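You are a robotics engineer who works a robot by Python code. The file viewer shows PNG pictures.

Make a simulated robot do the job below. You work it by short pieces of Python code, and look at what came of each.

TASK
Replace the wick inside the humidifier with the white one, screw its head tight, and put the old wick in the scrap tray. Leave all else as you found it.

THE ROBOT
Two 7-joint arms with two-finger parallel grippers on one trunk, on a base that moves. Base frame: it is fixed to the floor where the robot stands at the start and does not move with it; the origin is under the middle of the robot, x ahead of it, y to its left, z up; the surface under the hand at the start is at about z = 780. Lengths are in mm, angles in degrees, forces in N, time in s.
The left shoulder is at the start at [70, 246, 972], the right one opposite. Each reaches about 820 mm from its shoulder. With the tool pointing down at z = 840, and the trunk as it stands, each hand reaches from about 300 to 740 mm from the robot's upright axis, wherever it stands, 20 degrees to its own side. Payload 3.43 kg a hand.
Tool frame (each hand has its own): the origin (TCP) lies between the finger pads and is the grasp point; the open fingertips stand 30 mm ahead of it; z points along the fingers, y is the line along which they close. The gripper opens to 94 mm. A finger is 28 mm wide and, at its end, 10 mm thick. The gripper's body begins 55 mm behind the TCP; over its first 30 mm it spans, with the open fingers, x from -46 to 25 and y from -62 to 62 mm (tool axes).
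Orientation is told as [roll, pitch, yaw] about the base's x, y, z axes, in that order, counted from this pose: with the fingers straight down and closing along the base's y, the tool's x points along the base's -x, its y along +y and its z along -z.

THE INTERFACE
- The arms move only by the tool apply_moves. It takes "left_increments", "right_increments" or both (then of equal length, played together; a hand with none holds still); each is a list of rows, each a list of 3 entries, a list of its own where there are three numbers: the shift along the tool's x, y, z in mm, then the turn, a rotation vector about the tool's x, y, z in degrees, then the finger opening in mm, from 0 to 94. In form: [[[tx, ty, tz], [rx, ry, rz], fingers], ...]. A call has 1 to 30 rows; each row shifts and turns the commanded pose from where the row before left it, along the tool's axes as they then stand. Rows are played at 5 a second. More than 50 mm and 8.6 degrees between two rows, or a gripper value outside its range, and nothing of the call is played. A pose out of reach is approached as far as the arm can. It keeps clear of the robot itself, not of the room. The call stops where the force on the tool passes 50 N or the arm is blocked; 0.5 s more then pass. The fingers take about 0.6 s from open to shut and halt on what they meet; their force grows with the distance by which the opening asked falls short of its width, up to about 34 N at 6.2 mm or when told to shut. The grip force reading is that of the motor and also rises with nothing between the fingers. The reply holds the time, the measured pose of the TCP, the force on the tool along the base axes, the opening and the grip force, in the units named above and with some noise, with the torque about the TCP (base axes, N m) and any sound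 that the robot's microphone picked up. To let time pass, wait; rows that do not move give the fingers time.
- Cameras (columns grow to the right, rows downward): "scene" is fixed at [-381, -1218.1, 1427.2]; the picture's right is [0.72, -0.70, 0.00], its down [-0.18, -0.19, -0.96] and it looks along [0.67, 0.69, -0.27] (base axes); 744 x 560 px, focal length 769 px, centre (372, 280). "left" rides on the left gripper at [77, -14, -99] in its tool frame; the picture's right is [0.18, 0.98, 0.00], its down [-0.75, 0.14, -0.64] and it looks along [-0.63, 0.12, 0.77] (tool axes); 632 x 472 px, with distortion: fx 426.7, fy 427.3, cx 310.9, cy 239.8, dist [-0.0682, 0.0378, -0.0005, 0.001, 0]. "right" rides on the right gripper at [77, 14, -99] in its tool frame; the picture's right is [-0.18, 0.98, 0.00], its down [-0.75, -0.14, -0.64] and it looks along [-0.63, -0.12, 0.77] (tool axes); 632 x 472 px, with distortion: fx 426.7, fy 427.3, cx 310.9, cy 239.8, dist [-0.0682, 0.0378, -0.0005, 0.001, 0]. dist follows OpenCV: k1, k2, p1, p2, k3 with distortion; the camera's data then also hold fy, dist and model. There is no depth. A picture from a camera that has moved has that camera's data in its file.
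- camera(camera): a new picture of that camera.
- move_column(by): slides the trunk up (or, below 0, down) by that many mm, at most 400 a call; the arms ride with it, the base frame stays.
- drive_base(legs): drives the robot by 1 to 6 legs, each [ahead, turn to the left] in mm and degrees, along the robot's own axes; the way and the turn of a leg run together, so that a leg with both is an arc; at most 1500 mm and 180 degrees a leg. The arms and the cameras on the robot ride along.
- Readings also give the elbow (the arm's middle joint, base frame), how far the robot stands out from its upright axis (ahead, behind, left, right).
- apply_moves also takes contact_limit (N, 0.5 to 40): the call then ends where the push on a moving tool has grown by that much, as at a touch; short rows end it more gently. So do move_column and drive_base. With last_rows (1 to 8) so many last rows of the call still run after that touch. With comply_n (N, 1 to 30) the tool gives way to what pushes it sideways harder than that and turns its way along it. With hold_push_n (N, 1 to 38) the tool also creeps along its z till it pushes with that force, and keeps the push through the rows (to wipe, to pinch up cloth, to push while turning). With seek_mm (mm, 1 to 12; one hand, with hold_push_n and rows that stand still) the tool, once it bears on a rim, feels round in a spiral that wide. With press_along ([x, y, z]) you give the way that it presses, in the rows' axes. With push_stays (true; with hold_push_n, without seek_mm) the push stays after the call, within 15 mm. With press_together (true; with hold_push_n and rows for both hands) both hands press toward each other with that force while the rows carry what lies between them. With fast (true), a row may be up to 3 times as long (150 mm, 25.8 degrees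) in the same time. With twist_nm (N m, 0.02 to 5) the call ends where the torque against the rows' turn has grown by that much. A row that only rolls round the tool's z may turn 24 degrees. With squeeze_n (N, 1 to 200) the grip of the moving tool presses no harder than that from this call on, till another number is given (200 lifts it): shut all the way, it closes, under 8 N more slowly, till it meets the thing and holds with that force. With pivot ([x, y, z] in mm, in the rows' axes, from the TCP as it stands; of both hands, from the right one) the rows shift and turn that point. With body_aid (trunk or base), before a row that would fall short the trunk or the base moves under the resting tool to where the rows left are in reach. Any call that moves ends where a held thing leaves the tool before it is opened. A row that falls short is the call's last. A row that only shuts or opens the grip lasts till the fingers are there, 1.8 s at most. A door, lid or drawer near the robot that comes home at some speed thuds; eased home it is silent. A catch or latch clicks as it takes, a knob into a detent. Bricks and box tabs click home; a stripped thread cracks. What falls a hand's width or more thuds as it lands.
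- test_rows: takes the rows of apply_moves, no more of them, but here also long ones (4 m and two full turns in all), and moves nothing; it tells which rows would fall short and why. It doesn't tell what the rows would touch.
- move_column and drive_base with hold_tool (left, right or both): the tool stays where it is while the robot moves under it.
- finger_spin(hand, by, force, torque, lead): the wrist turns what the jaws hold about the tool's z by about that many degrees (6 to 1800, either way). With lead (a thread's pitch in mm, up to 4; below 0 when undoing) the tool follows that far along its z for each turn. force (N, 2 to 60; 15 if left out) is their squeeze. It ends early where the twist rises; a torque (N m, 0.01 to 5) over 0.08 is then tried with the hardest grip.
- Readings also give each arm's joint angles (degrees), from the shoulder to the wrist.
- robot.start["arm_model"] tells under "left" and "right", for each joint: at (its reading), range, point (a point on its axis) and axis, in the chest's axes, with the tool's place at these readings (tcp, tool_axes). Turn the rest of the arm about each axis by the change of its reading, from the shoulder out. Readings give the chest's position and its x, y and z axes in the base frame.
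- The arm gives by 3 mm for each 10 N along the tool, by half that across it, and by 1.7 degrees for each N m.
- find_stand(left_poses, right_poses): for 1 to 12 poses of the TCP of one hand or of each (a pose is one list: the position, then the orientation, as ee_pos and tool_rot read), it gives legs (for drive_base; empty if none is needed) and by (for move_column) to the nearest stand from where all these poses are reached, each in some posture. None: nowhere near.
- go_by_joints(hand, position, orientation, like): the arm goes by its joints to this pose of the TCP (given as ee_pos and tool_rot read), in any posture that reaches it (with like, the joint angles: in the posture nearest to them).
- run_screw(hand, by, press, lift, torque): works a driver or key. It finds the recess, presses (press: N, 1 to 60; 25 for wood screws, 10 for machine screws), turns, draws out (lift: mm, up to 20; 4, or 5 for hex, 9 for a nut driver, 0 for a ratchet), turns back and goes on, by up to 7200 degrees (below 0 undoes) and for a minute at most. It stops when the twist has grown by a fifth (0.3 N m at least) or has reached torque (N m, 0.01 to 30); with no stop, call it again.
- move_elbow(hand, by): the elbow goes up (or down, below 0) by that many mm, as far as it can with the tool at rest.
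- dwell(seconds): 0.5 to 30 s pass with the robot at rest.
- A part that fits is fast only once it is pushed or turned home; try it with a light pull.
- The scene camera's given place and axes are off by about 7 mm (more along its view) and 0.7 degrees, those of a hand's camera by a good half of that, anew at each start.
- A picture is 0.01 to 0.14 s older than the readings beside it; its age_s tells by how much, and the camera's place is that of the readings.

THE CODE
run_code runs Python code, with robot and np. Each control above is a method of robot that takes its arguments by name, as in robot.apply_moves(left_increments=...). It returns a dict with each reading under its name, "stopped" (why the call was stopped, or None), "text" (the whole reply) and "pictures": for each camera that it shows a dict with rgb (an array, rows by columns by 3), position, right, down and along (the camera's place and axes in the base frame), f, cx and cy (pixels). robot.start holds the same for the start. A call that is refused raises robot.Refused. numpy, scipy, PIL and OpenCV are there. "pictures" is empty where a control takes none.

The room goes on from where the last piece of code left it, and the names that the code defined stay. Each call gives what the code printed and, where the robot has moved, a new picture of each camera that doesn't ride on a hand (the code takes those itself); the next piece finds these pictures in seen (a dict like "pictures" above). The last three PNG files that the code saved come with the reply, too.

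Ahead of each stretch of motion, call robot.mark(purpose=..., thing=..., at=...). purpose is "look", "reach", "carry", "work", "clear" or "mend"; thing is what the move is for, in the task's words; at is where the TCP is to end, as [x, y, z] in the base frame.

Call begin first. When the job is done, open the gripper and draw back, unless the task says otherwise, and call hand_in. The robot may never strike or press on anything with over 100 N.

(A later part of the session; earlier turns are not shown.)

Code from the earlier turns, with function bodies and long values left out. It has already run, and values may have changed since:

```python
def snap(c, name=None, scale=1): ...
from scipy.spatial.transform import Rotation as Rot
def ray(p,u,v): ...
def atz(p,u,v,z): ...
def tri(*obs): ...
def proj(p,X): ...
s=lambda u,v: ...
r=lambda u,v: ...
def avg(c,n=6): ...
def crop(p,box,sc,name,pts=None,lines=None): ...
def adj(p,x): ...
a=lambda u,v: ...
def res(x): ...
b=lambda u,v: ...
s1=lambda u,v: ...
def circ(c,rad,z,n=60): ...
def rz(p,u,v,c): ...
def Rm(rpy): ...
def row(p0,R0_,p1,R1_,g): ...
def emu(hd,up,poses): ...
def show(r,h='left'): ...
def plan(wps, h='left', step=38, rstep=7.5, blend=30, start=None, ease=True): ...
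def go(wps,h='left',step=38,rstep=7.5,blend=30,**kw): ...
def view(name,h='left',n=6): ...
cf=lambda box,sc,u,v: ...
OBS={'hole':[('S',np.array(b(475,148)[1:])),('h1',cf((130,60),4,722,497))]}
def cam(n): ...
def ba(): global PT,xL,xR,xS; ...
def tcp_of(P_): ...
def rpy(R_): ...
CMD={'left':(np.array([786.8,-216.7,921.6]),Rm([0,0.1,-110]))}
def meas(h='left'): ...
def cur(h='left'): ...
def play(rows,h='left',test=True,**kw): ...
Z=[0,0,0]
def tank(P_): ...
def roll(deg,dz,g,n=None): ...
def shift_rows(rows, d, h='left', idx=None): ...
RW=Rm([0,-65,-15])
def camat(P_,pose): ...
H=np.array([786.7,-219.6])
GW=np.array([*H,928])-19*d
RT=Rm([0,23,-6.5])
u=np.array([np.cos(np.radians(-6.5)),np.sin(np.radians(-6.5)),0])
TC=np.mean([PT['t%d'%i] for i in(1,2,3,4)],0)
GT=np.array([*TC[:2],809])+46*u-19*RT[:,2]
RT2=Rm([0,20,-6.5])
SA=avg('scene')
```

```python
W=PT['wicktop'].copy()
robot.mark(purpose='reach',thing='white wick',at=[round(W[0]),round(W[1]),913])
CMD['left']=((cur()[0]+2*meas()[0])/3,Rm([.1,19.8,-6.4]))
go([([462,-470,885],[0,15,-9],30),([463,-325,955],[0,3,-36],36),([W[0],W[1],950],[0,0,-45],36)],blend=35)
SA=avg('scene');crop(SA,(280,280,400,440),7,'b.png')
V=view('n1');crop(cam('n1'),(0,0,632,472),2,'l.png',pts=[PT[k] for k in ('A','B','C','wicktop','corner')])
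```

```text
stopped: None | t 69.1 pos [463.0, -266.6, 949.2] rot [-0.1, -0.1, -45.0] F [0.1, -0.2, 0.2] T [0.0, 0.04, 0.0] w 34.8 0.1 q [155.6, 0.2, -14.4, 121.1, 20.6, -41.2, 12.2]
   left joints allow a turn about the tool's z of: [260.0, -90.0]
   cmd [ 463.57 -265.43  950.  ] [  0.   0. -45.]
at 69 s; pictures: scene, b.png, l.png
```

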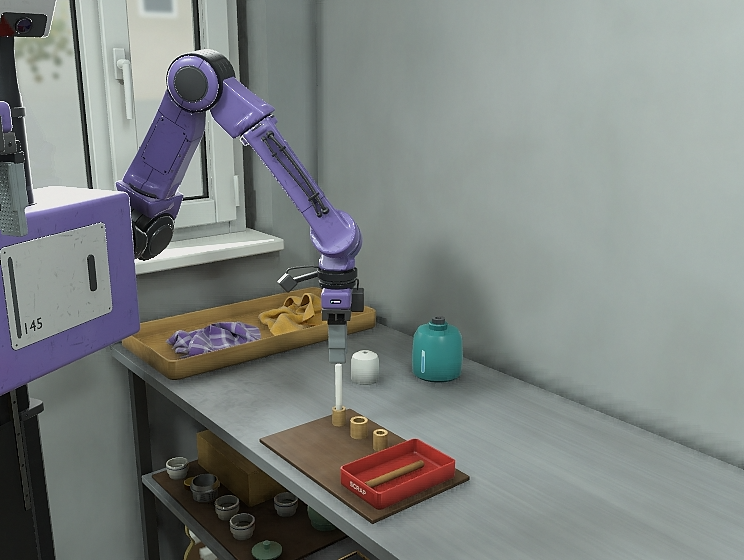

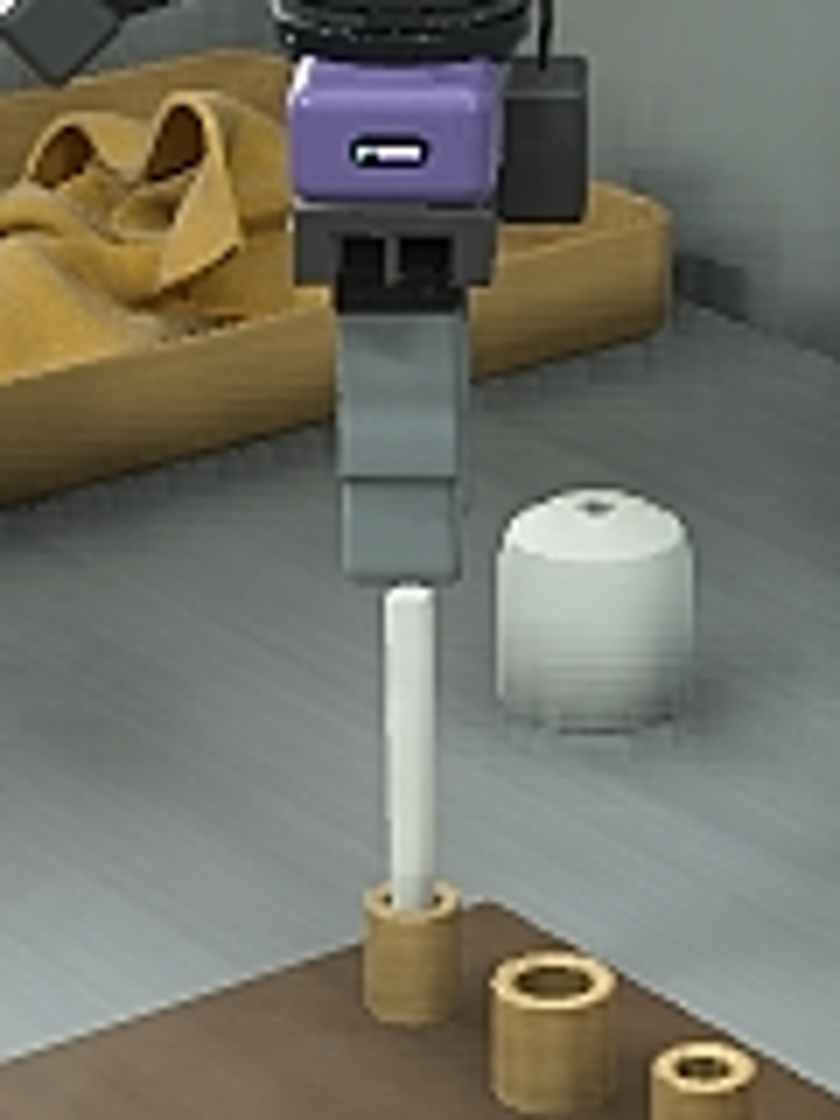

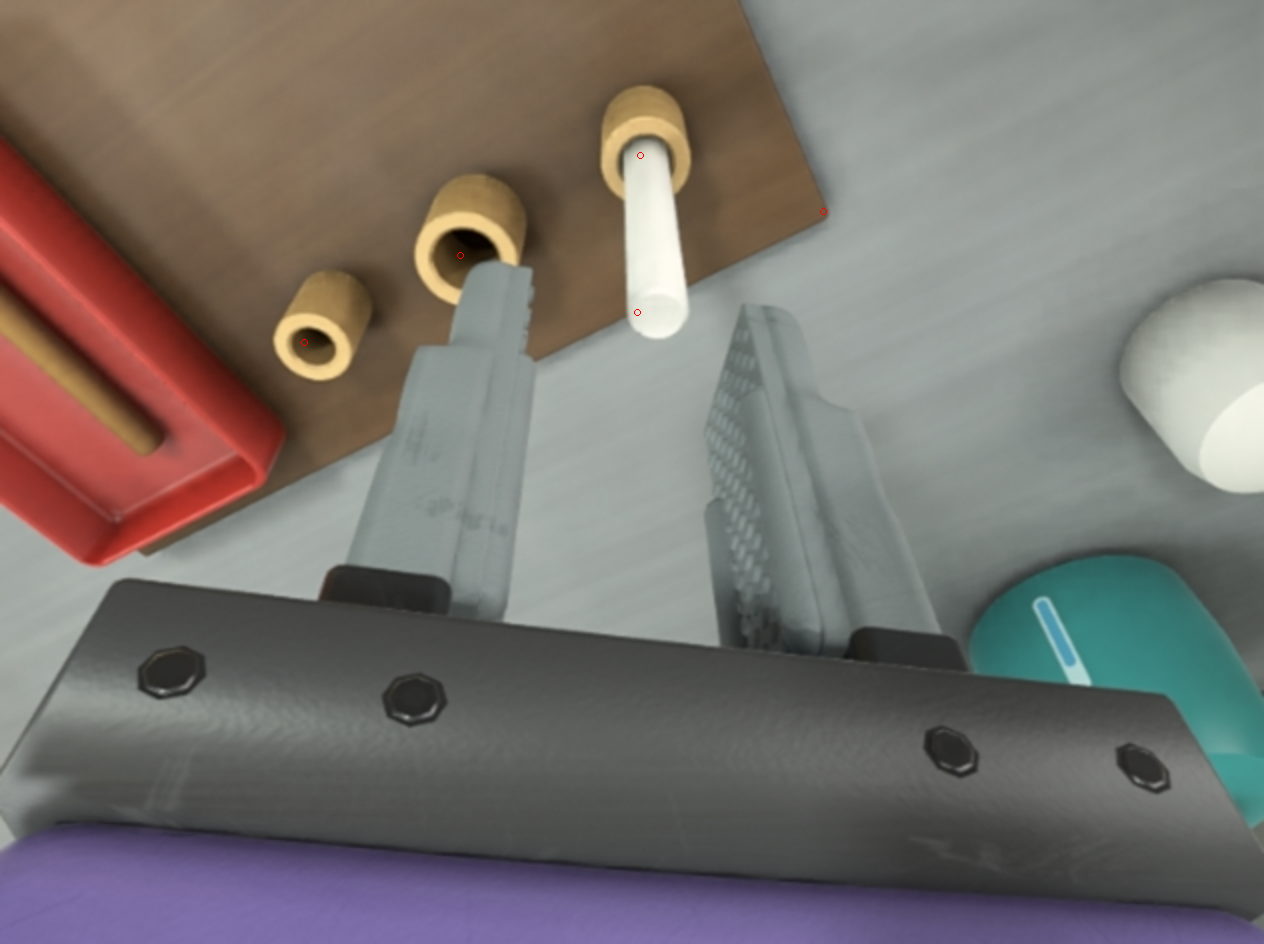

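```python
def sync(V,w=(1,1,1)):
    p=(w[0]*cur()[0]+w[1]*meas()[0]+w[2]*tcp_of(V)[0])/sum(w)
    R_=Rot.from_matrix([cur()[1],meas()[1],tcp_of(V)[1]]).mean().as_matrix()
    print('sync',cur()[0],meas()[0],tcp_of(V)[0],'->',p,rpy(R_));CMD['left']=(p,R_);V['pose']=(p,R_)
sync(V);c=camat(V,cur())
wt=tri((c,*cf((0,0),2,659,316)),(cam('S'),*cf((280,280),7,410,594)));ca=tri((c,*cf((0,0),2,646,158)),(cam('S'),*cf((280,280),7,412,899)))
print(wt,ca)
W=wt[0]
assert np.linalg.norm(W-PT['wicktop'])<8
GN=np.array([W[0],W[1],W[2]+30-22])
go([(GN+[0,0,22],[0,0,-45],30),(GN,[0,0,-45],24)],step=16,blend=8)
play([[Z,Z,0]],squeeze_n=15)
V=view('n2');crop(V,(0,0,632,472),2,'a.png')
robot.mark(purpose='carry',thing='white wick',at=[787,-220,944])
go([(GN+[0,0,42],[0,0,-45],0)],step=15,contact_limit=4)
SA=avg('scene');crop(SA,(280,280,400,440),7,'b.png')
V=view('n3');crop(V,(0,0,632,472),2,'l.png')
```

```text
sync [ 463.57 -265.43  950.  ] [ 463.  -266.6  949.2] [ 462.9  -267.79  948.22] -> [ 463.16 -266.61  949.14] [ -0.06  -0.07 -45.04]
(array([ 468. , -261.9,  901.6]), [0.8, 0.8]) (array([ 467. , -262. ,  816.4]), [0.7, 0.7])
stopped: None | t 70.3 pos [467.8, -262.4, 911.3] rot [0.0, 0.0, -45.0] F [-0.9, -0.2, -0.1] T [0.02, 0.01, -0.02] w 24.4 0.0 q [149.8, 2.6, -14.5, 120.7, 19.0, -34.5, 9.1]
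   left joints allow a turn about the tool's z of: [260.0, -110.0]
   cmd [ 468.  -261.9  909.6] [  0.   0. -45.]
stopped: None | t 71.5 pos [467.9, -262.2, 911.1] rot [0.1, 0.0, -45.1] F [-0.2, -0.4, 0.7] T [-0.01, 0.03, -0.01] w 10.5 14.9 q [149.7, 2.6, -14.5, 120.7, 18.9, -34.5, 9.0]
   left joints allow a turn about the tool's z of: [260.0, -110.0]
   cmd [ 468.  -261.9  909.6] [  0.   0. -45.]
stopped: None | t 73.7 pos [469.4, -260.7, 951.2] rot [0.1, 0.0, -45.1] F [-0.8, 0.0, -0.9] T [-0.02, 0.02, 0.02] w 10.5 15.3 q [156.2, 0.9, -15.4, 121.2, 19.9, -41.8, 11.8]
   left joints allow a turn about the tool's z of: [260.0, -90.0]
   cmd [ 468.  -261.9  951.6] [  0.   0. -45.]
at 74 s; pictures: scene, a.png, b.png, l.png
```

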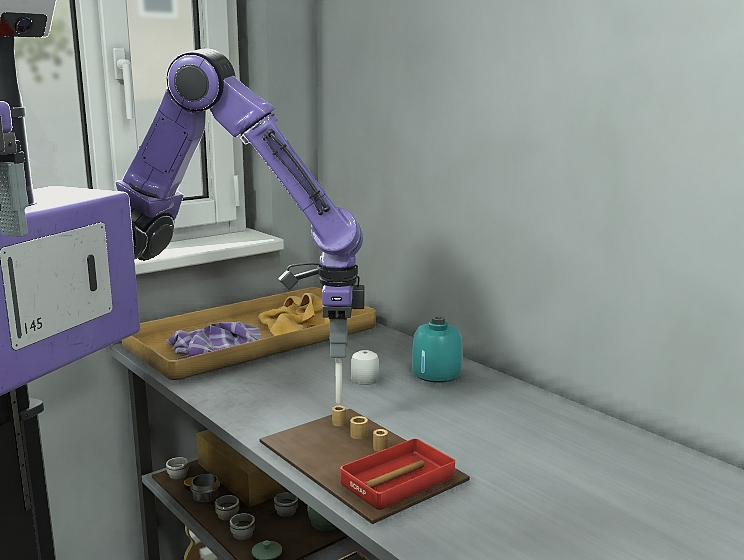

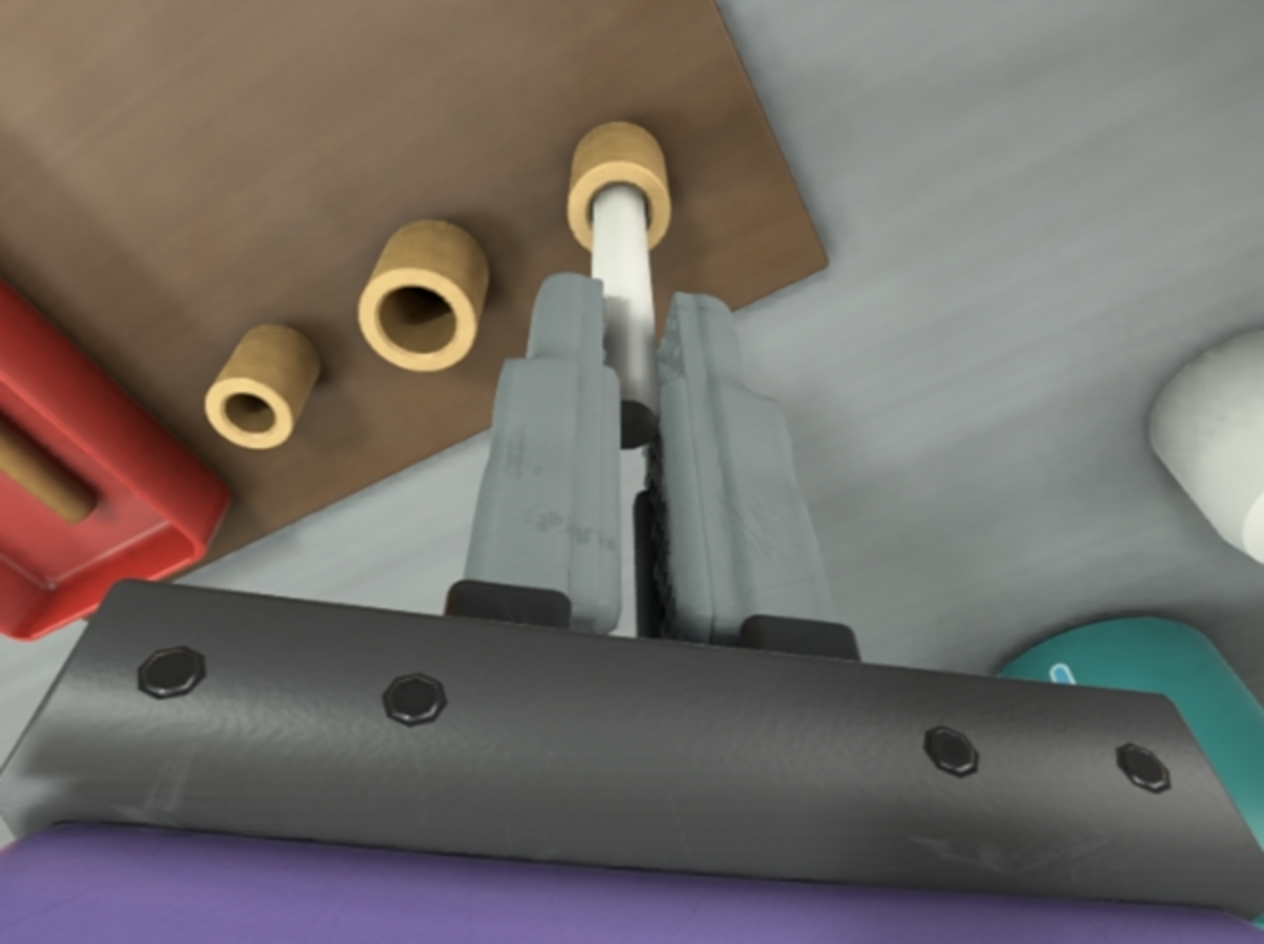

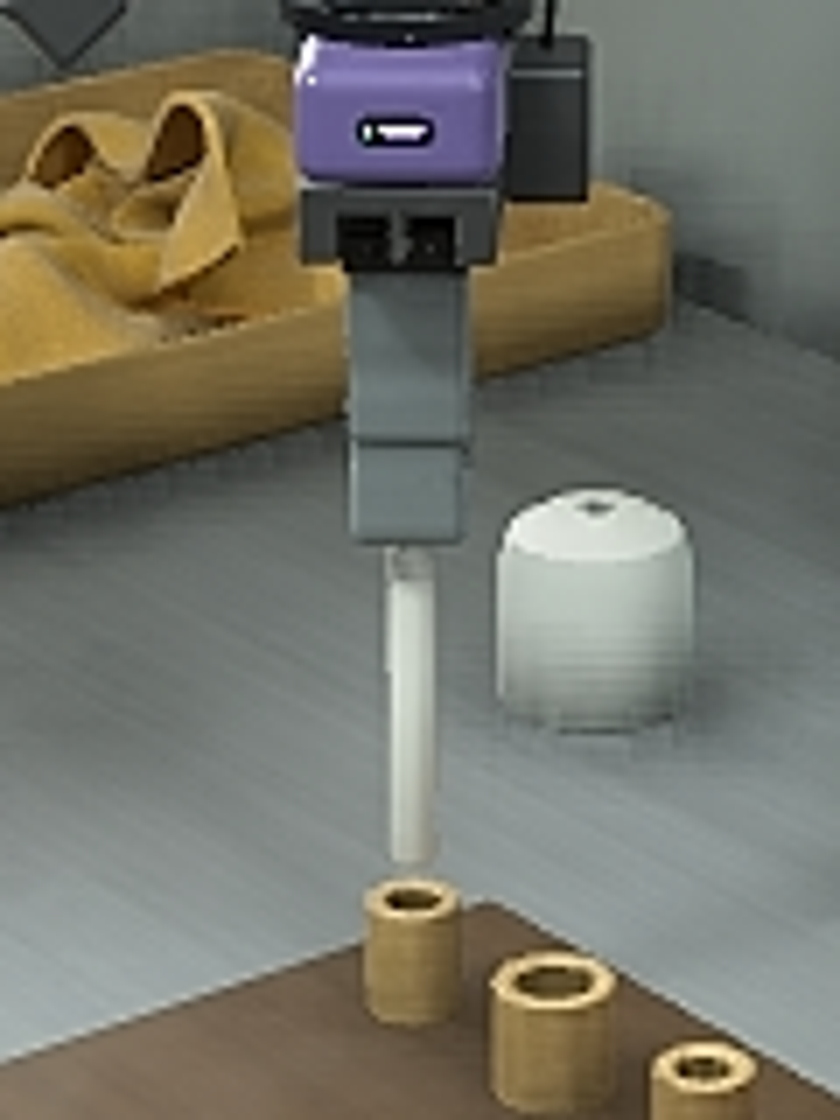

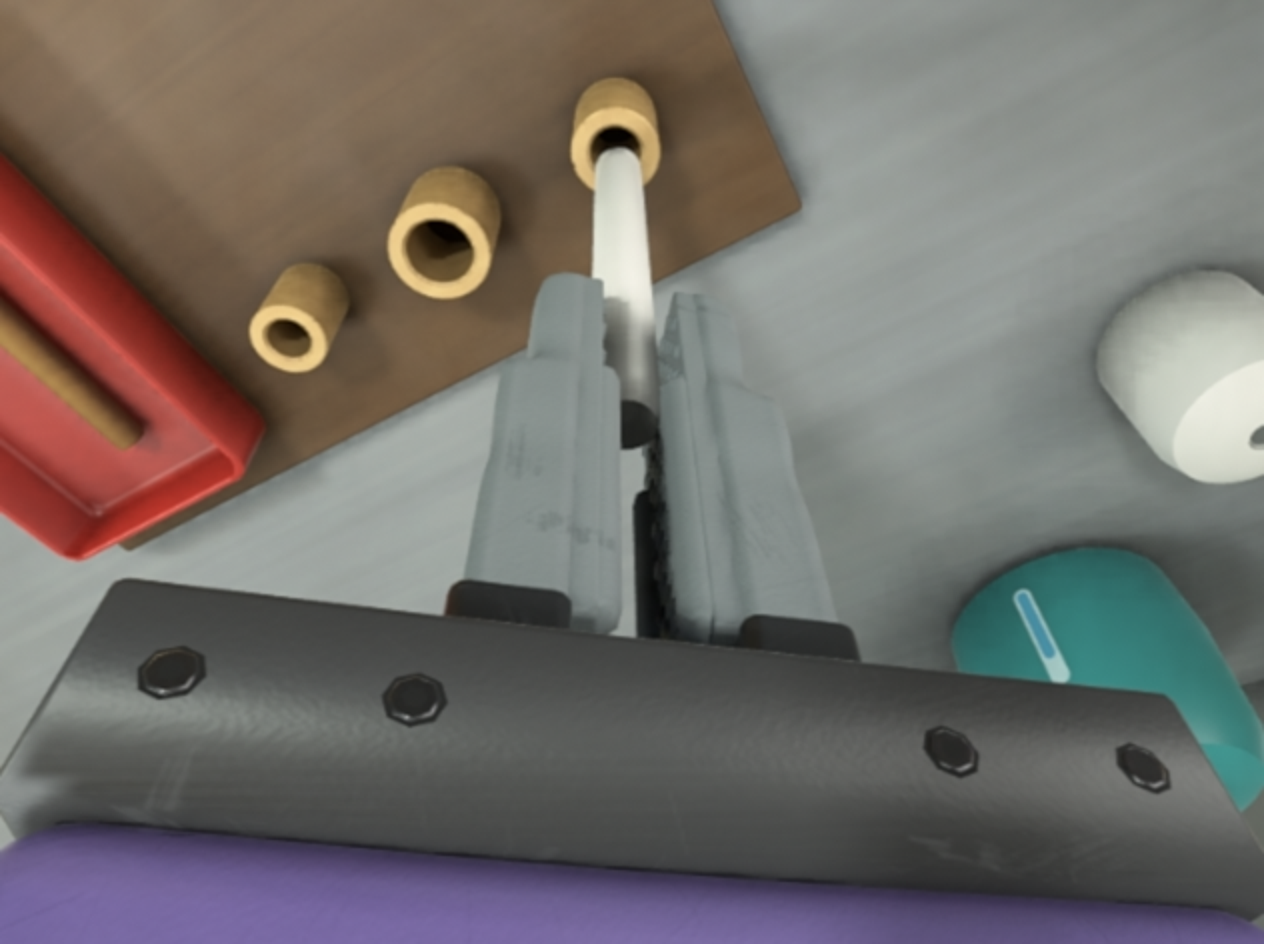

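```python
sync(V)
go([([500,-257,1005],[0,0,-45],0),([745,-225,1058],[0,0,-48],0),([*H,1040],[0,0,-48],0)],blend=45)
SA=avg('scene');crop(SA,(405,255,470,340),13,'b.png')
V=view('i1');sync(V);c=camat(V,cur());crop(c,(240,10,380,160),7,'l.png',lines=[circ(H,13.6,907)])
```

```text
sync [ 468.  -261.9  951.6] [ 469.4 -260.7  951.2] [ 467.68 -261.68  951.02] -> [ 468.36 -261.43  951.27] [  0.06   0.03 -45.07]
stopped: None | t 76.4 pos [787.1, -219.1, 1039.8] rot [0.1, -0.2, -47.9] F [0.1, -0.6, 0.0] T [0.0, 0.02, -0.01] w 10.5 14.6 q [134.2, 35.5, -25.4, 48.7, 23.4, -90.5, 5.1]
   left joints allow a turn about the tool's z of: [200.0, -180.0]
   cmd [ 786.7 -219.6 1040. ] [  0.   0. -48.]
sync [ 786.7 -219.6 1040. ] [ 787.1 -219.1 1039.8] [ 785.57 -218.36 1038.29] -> [ 786.46 -219.02 1039.36] [  0.07  -0.08 -47.95]
at 76 s; pictures: scene, b.png, l.png
```

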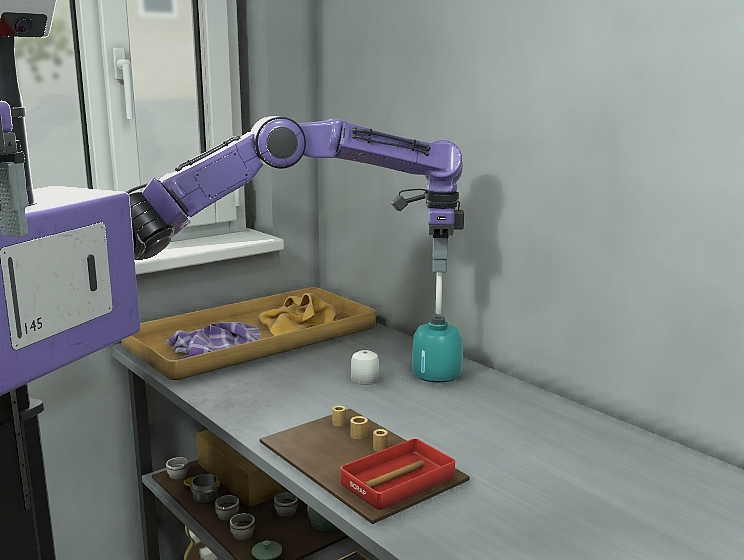

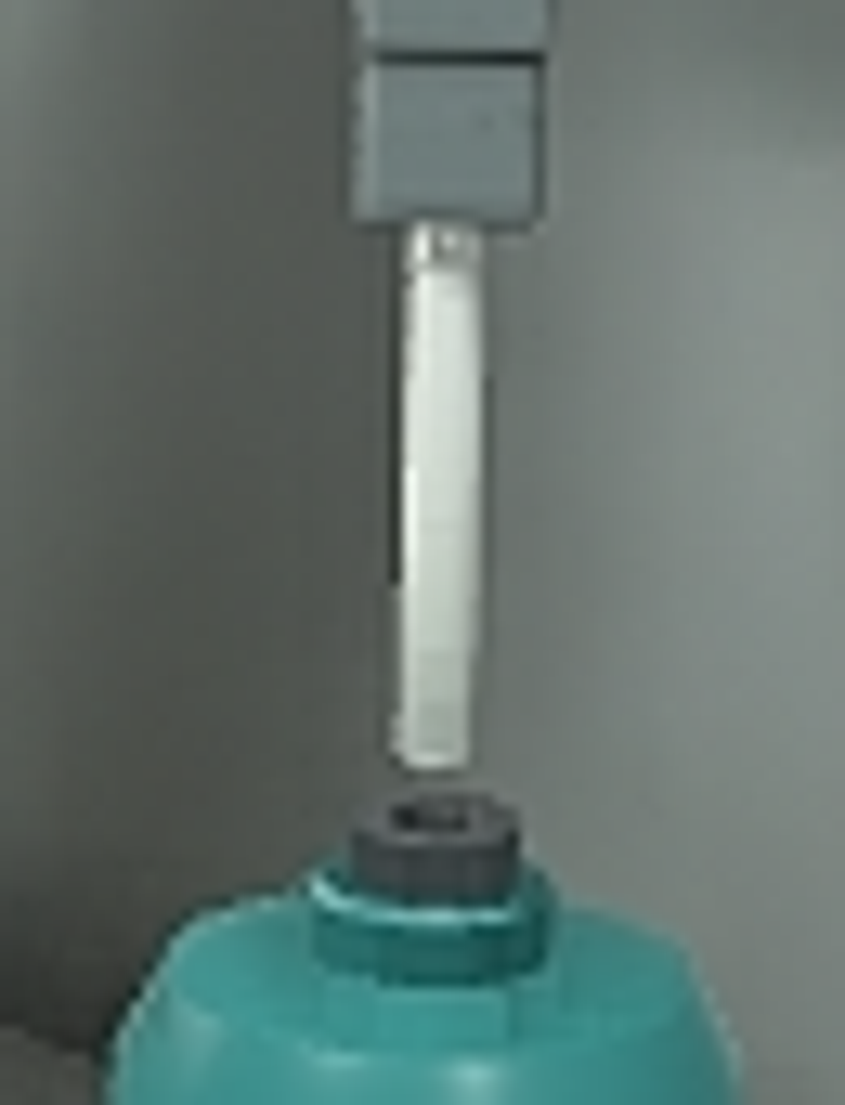

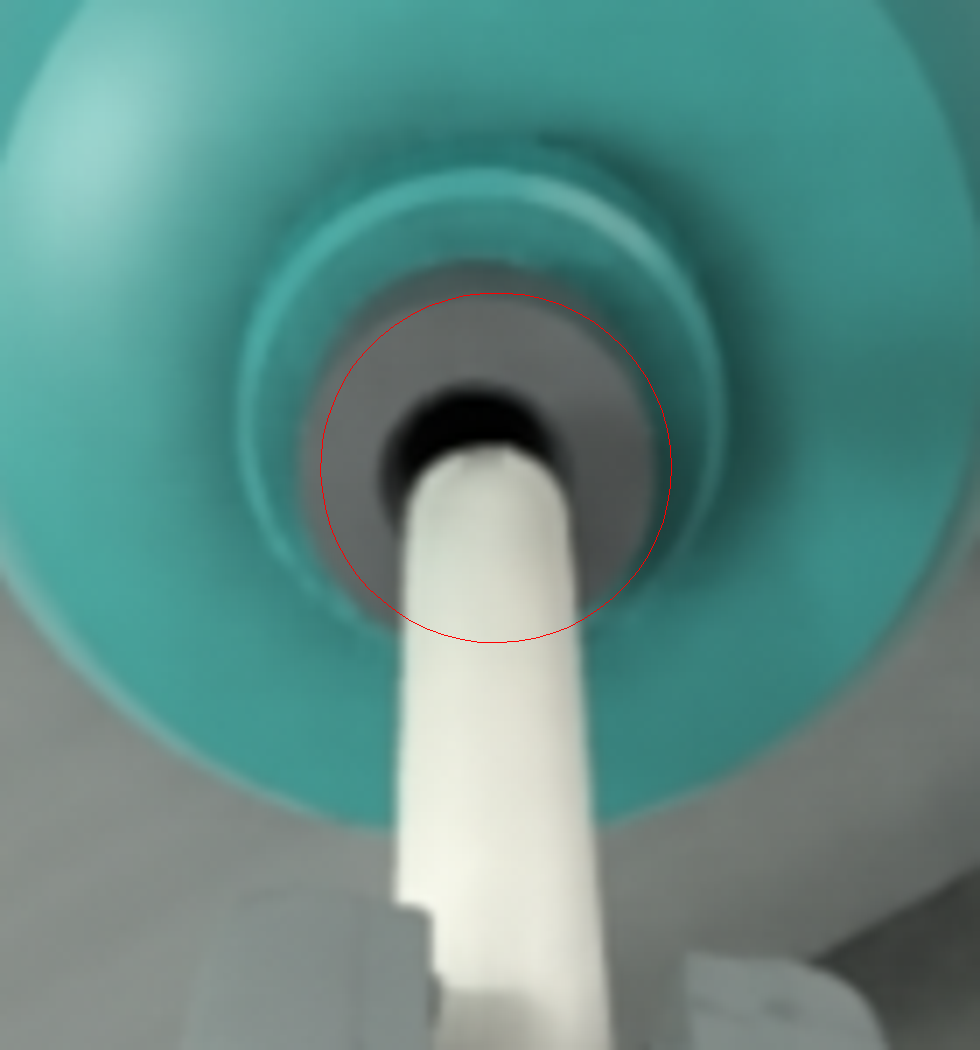

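```python
rows=[[[0,-.6,4],Z,0]]+[[[0,0,5],Z,0]]*17+[[[0,0,2.5],Z,0]]*5
play(rows,contact_limit=2.5)
SA=avg('scene');crop(SA,(405,255,470,340),13,'b.png');print(tank(SA))
V=view('i2');crop(V,(0,0,632,472),2,'l.png')
```

```text
stopped: stopped in row 23 (left hand): the force on the tool changed by as much as was asked; the commanded pose now lies on the row's line, as far along as the tool got | t 81.7 pos [788.3, -219.5, 944.4] rot [0.1, -0.2, -47.9] F [-1.1, -0.3, 1.0] T [0.0, 0.0, -0.03] w 10.5 15.0 q [125.5, 37.6, -22.7, 52.4, 20.7, -76.4, -1.1]
   left joints allow a turn about the tool's z of: [190.0, -180.0]
   stopped in row 23 (left hand): the force on the tool changed by as much as was asked; the commanded pose now lies on the row's line, as far along as the tool got
   cmd [ 788.3 -219.5  944.4] [  0.1  -0.2 -47.9]
{'c': np.float64(436.55), 'u': np.float64(423.14), 'ang': -32.0}
at 82 s; pictures: scene, b.png, l.png
```

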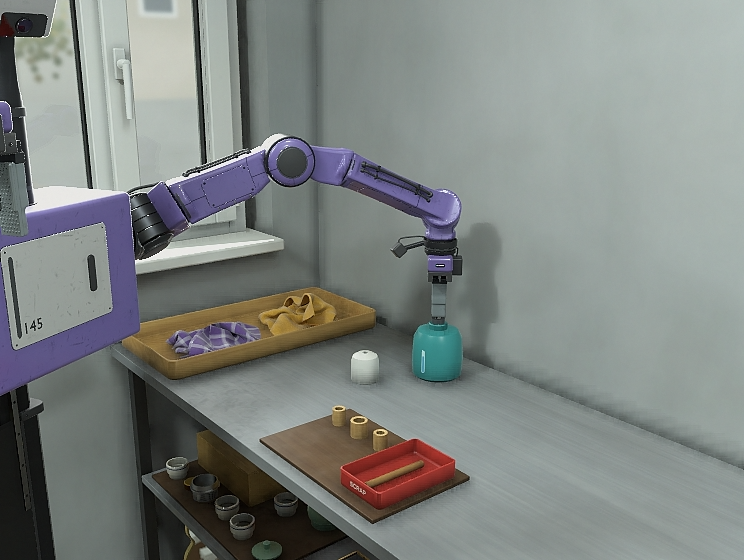

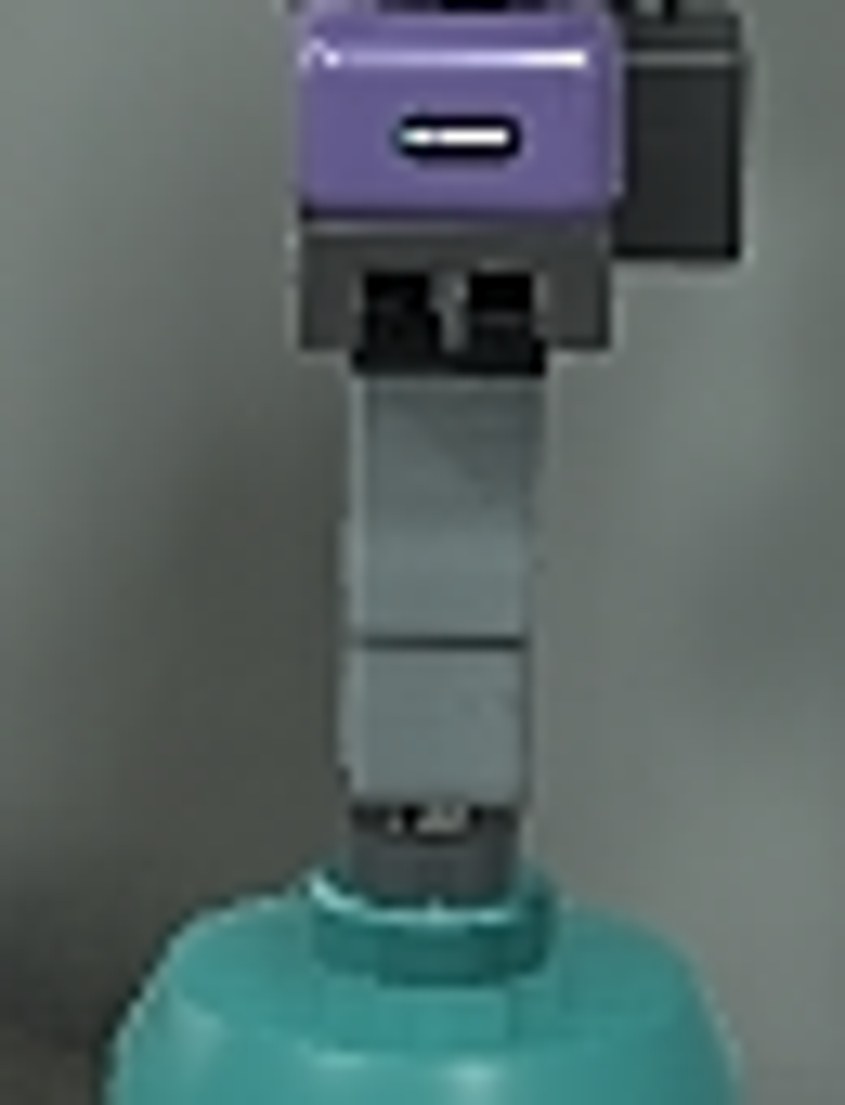

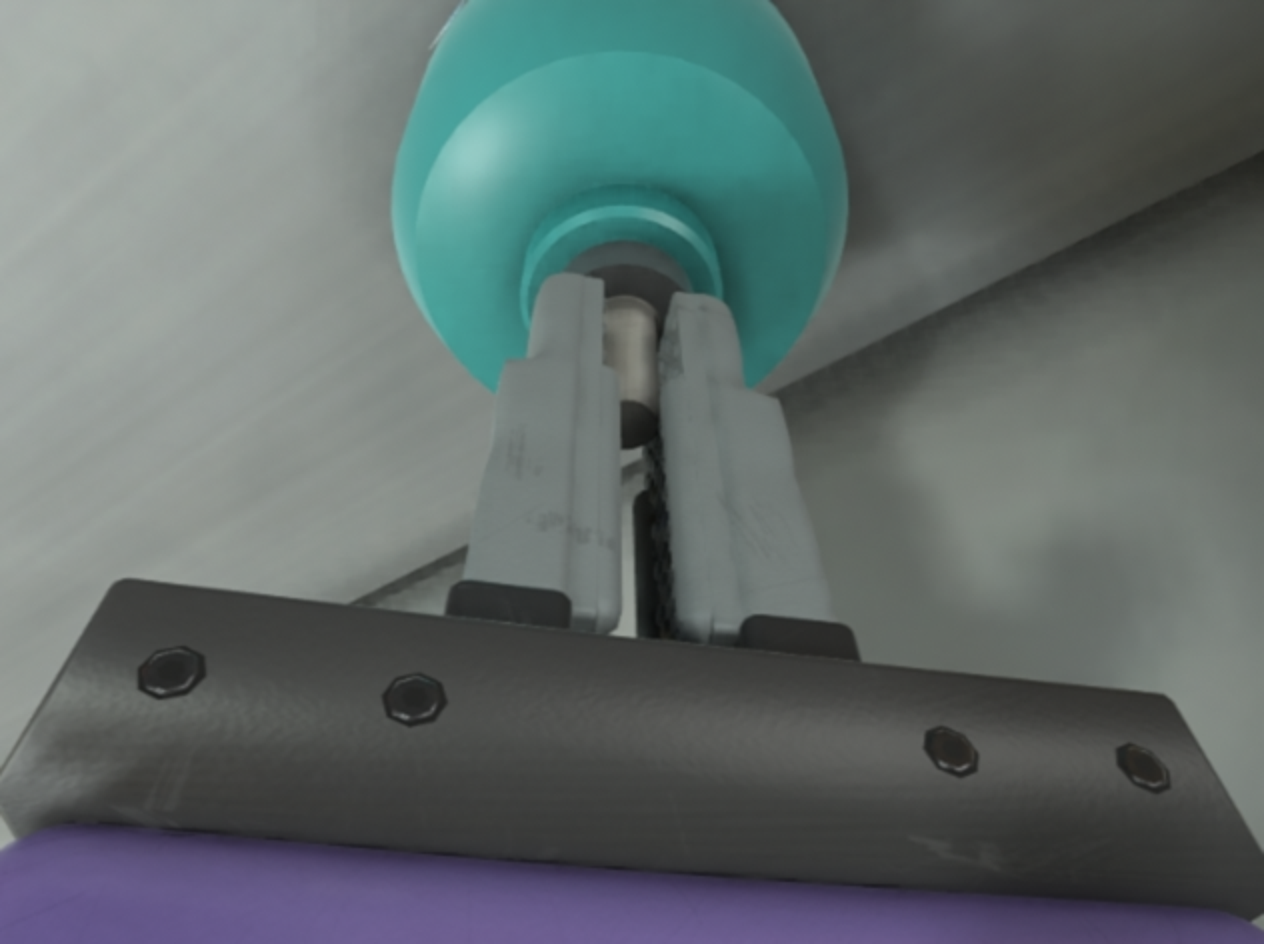

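```python
CMD['left']=(np.array([786.1,-219.4,944]),cur()[1]);sync(V)
NK=cur()[0][:2].copy()
robot.mark(purpose='clear',thing='white wick',at=[787,-219,985])
play([[Z,Z,32]])
HP=np.array([655.5,-134.3])
robot.mark(purpose='reach',thing='humidifier head',at=[*HP,818])
go([([*NK,992],[0,0,-45],45),([690,-157,975],[0,0,-5],80),([*HP,895],[0,0,20],80),([*HP,875],[0,0,25],80)],blend=25,squeeze_n=200)
SA=avg('scene');crop(SA,(320,255,480,405),7,'b.png');print(tank(SA))
V=view('g1');sync(V);c=camat(V,cur());crop(c,(0,0,632,472),2,'l.png',lines=[circ(HP,5.8,839.3),circ(HP,28.5,781)])
```

```text
sync [ 786.1 -219.4  944. ] [ 788.3 -219.5  944.4] [ 786.44 -219.07  943.95] -> [ 786.95 -219.32  944.12] [  0.1   -0.16 -47.86]
stopped: None | t 82.2 pos [788.4, -219.5, 944.1] rot [0.1, -0.2, -47.9] F [0.2, 0.6, 0.3] T [-0.01, 0.02, 0.01] w 31.5 0.0 q [125.5, 37.6, -22.7, 52.4, 20.7, -76.4, -1.1]
   left joints allow a turn about the tool's z of: [190.0, -180.0]
   cmd [ 786.95 -219.32  944.12] [  0.1   -0.16 -47.86]
stopped: None | t 85.2 pos [655.2, -133.0, 875.4] rot [0.3, 0.2, 25.1] F [0.2, -0.2, -0.3] T [0.01, 0.0, -0.01] w 80.7 0.1 q [138.5, 22.2, -40.5, 102.0, 32.4, -41.4, 41.8]
   left joints allow a turn about the tool's z of: [270.0, -150.0]
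   cmd [ 655.5 -134.3  875. ] [ 0.  0. 25.]
{'c': np.float64(436.6), 'u': np.float64(423.23), 'ang': -31.9}
sync [ 655.5 -134.3  875. ] [ 655.2 -133.   875.4] [ 655.33 -132.47  875.07] -> [ 655.34 -133.26  875.16] [ 0.2   0.14 25.05]
at 85 s; pictures: scene, b.png, l.png
```

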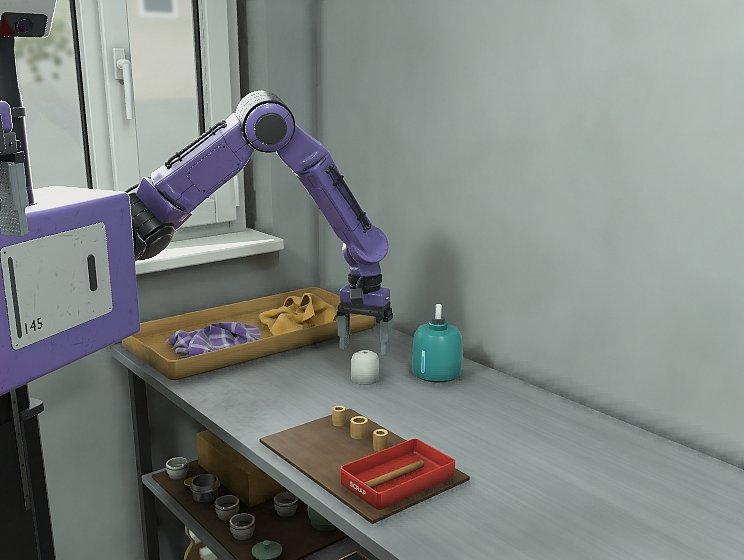

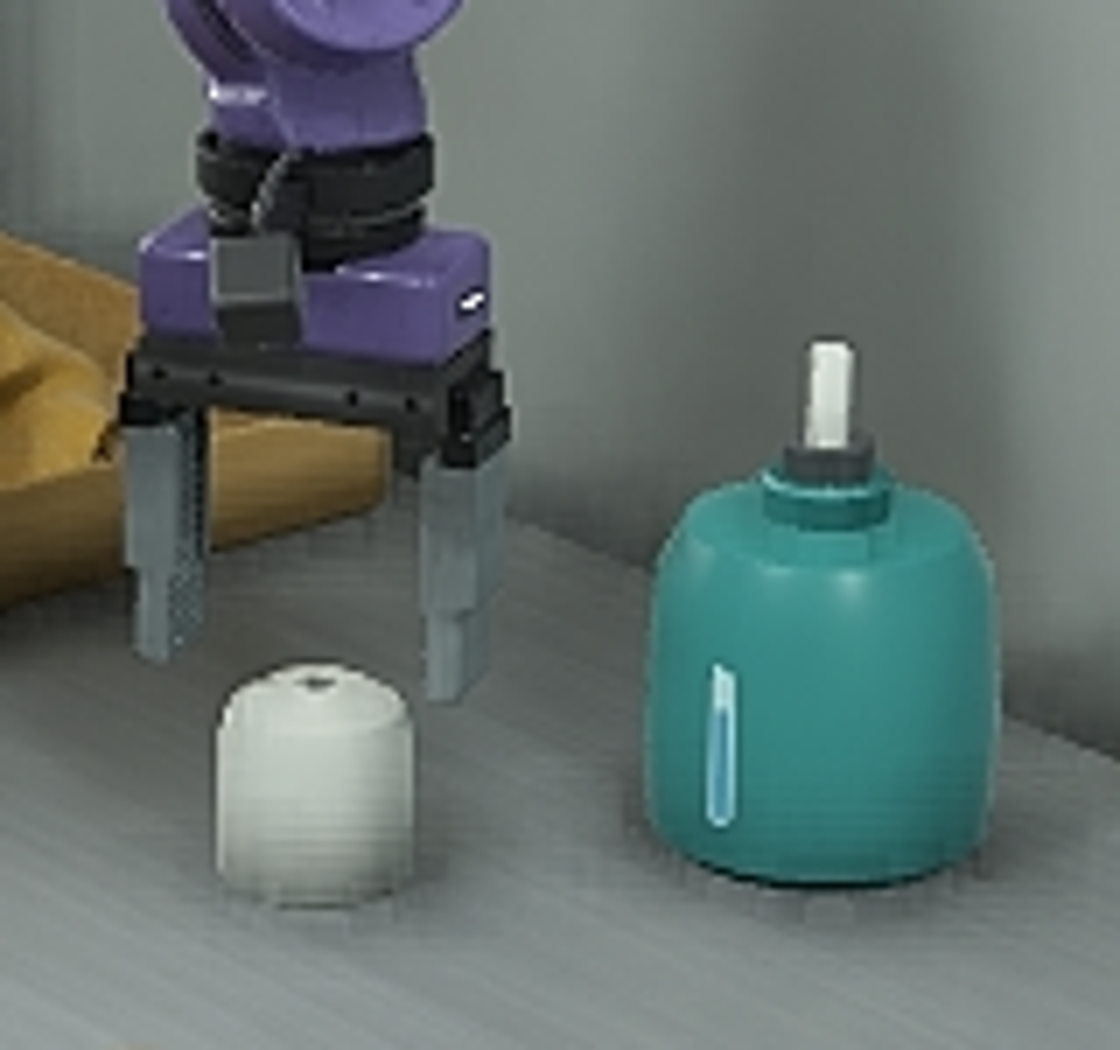

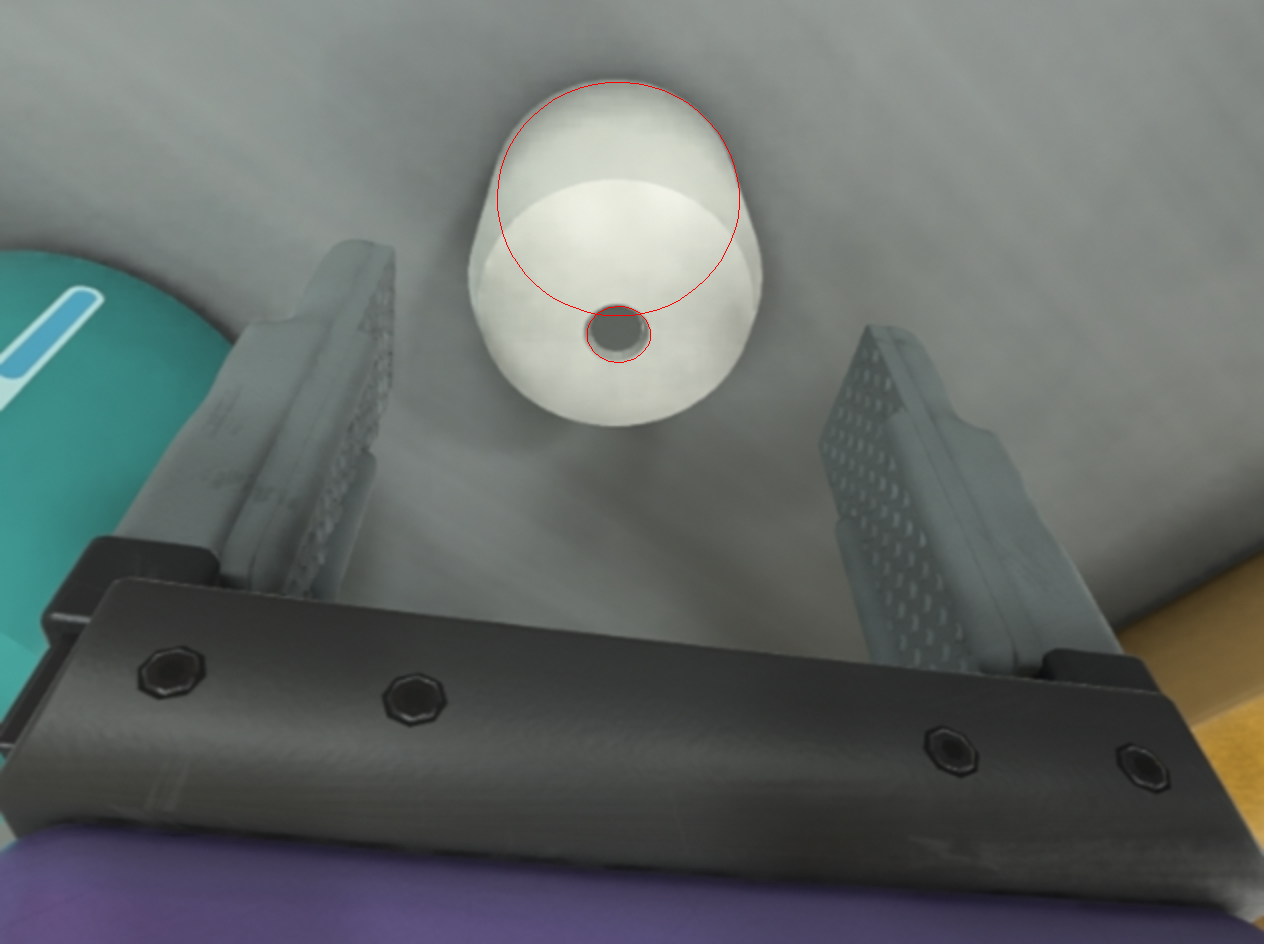

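```python
HP=atz(c,*cf((0,0),2,616,331.5),839.3)[:2];print(HP)
go([([*HP,817.6],[0,0,25],70)],step=22)
play([[Z,Z,0]])
V=view('g2');crop(V,(0,0,632,472),2,'a.png');sync(V,(2,1,1))
H=np.array([786.8,-219.5])
robot.mark(purpose='carry',thing='humidifier head',at=[*H,928])
go([([*HP,900],[0,0,40],0),([700,-163,995],[0,0,75],0),([*H,997],[0,0,108],0),([*H,982],[0,0,110],0)],blend=40,rstep=8.2)
SA=avg('scene');crop(SA,(390,255,480,395),9,'b.png');print(tank(SA))
V=view('g3');sync(V);c=camat(V,cur());crop(c,(0,0,632,472),2,'l.png',lines=[circ(H,44,882),circ(H,19.4,896)])
```

```text
[ 655.18 -135.16]
stopped: None | t 86.5 pos [656.0, -136.6, 818.2] rot [-0.2, 0.0, 25.1] F [-0.5, -0.7, -0.7] T [0.02, -0.02, 0.01] w 71.4 0.1 q [130.7, 27.5, -35.2, 98.7, 32.0, -34.0, 38.8]
   left joints allow a turn about the tool's z of: [280.0, -150.0]
   cmd [ 655.18 -135.16  817.6 ] [ 0.  0. 25.]
stopped: None | t 87.5 pos [656.5, -135.6, 817.4] rot [-0.2, 0.1, 25.1] F [0.0, 0.7, 0.7] T [-0.03, 0.04, 0.0] w 57.0 34.0 q [130.6, 27.5, -35.2, 98.7, 32.0, -33.9, 38.7]
   left joints allow a turn about the tool's z of: [280.0, -150.0]
   cmd [ 655.18 -135.16  817.6 ] [ 0.  0. 25.]
sync [ 655.18 -135.16  817.6 ] [ 656.5 -135.6  817.4] [ 655.47 -134.36  815.72] -> [ 655.58 -135.07  817.08] [-0.09  0.08 25.06]
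stopped: None | t 90.5 pos [784.2, -220.5, 983.4] rot [0.1, -0.1, 110.0] F [0.4, 0.1, -0.3] T [-0.04, -0.01, -0.01] w 57.0 33.3 q [120.1, 24.5, -47.0, 52.2, 56.0, -85.8, 147.7]
   left joints allow a turn about the tool's z of: [350.0, -20.0]
   cmd [ 786.8 -219.5  982. ] [  0.   0. 110.]
{'c': np.float64(436.55), 'u': np.float64(423.14), 'ang': -32.0}
sync [ 786.8 -219.5  982. ] [ 784.2 -220.5  983.4] [ 782.54 -218.07  983.17] -> [ 784.51 -219.36  982.86] [  0.08  -0.04 109.99]
at 91 s; pictures: scene, a.png, b.png, l.png
```

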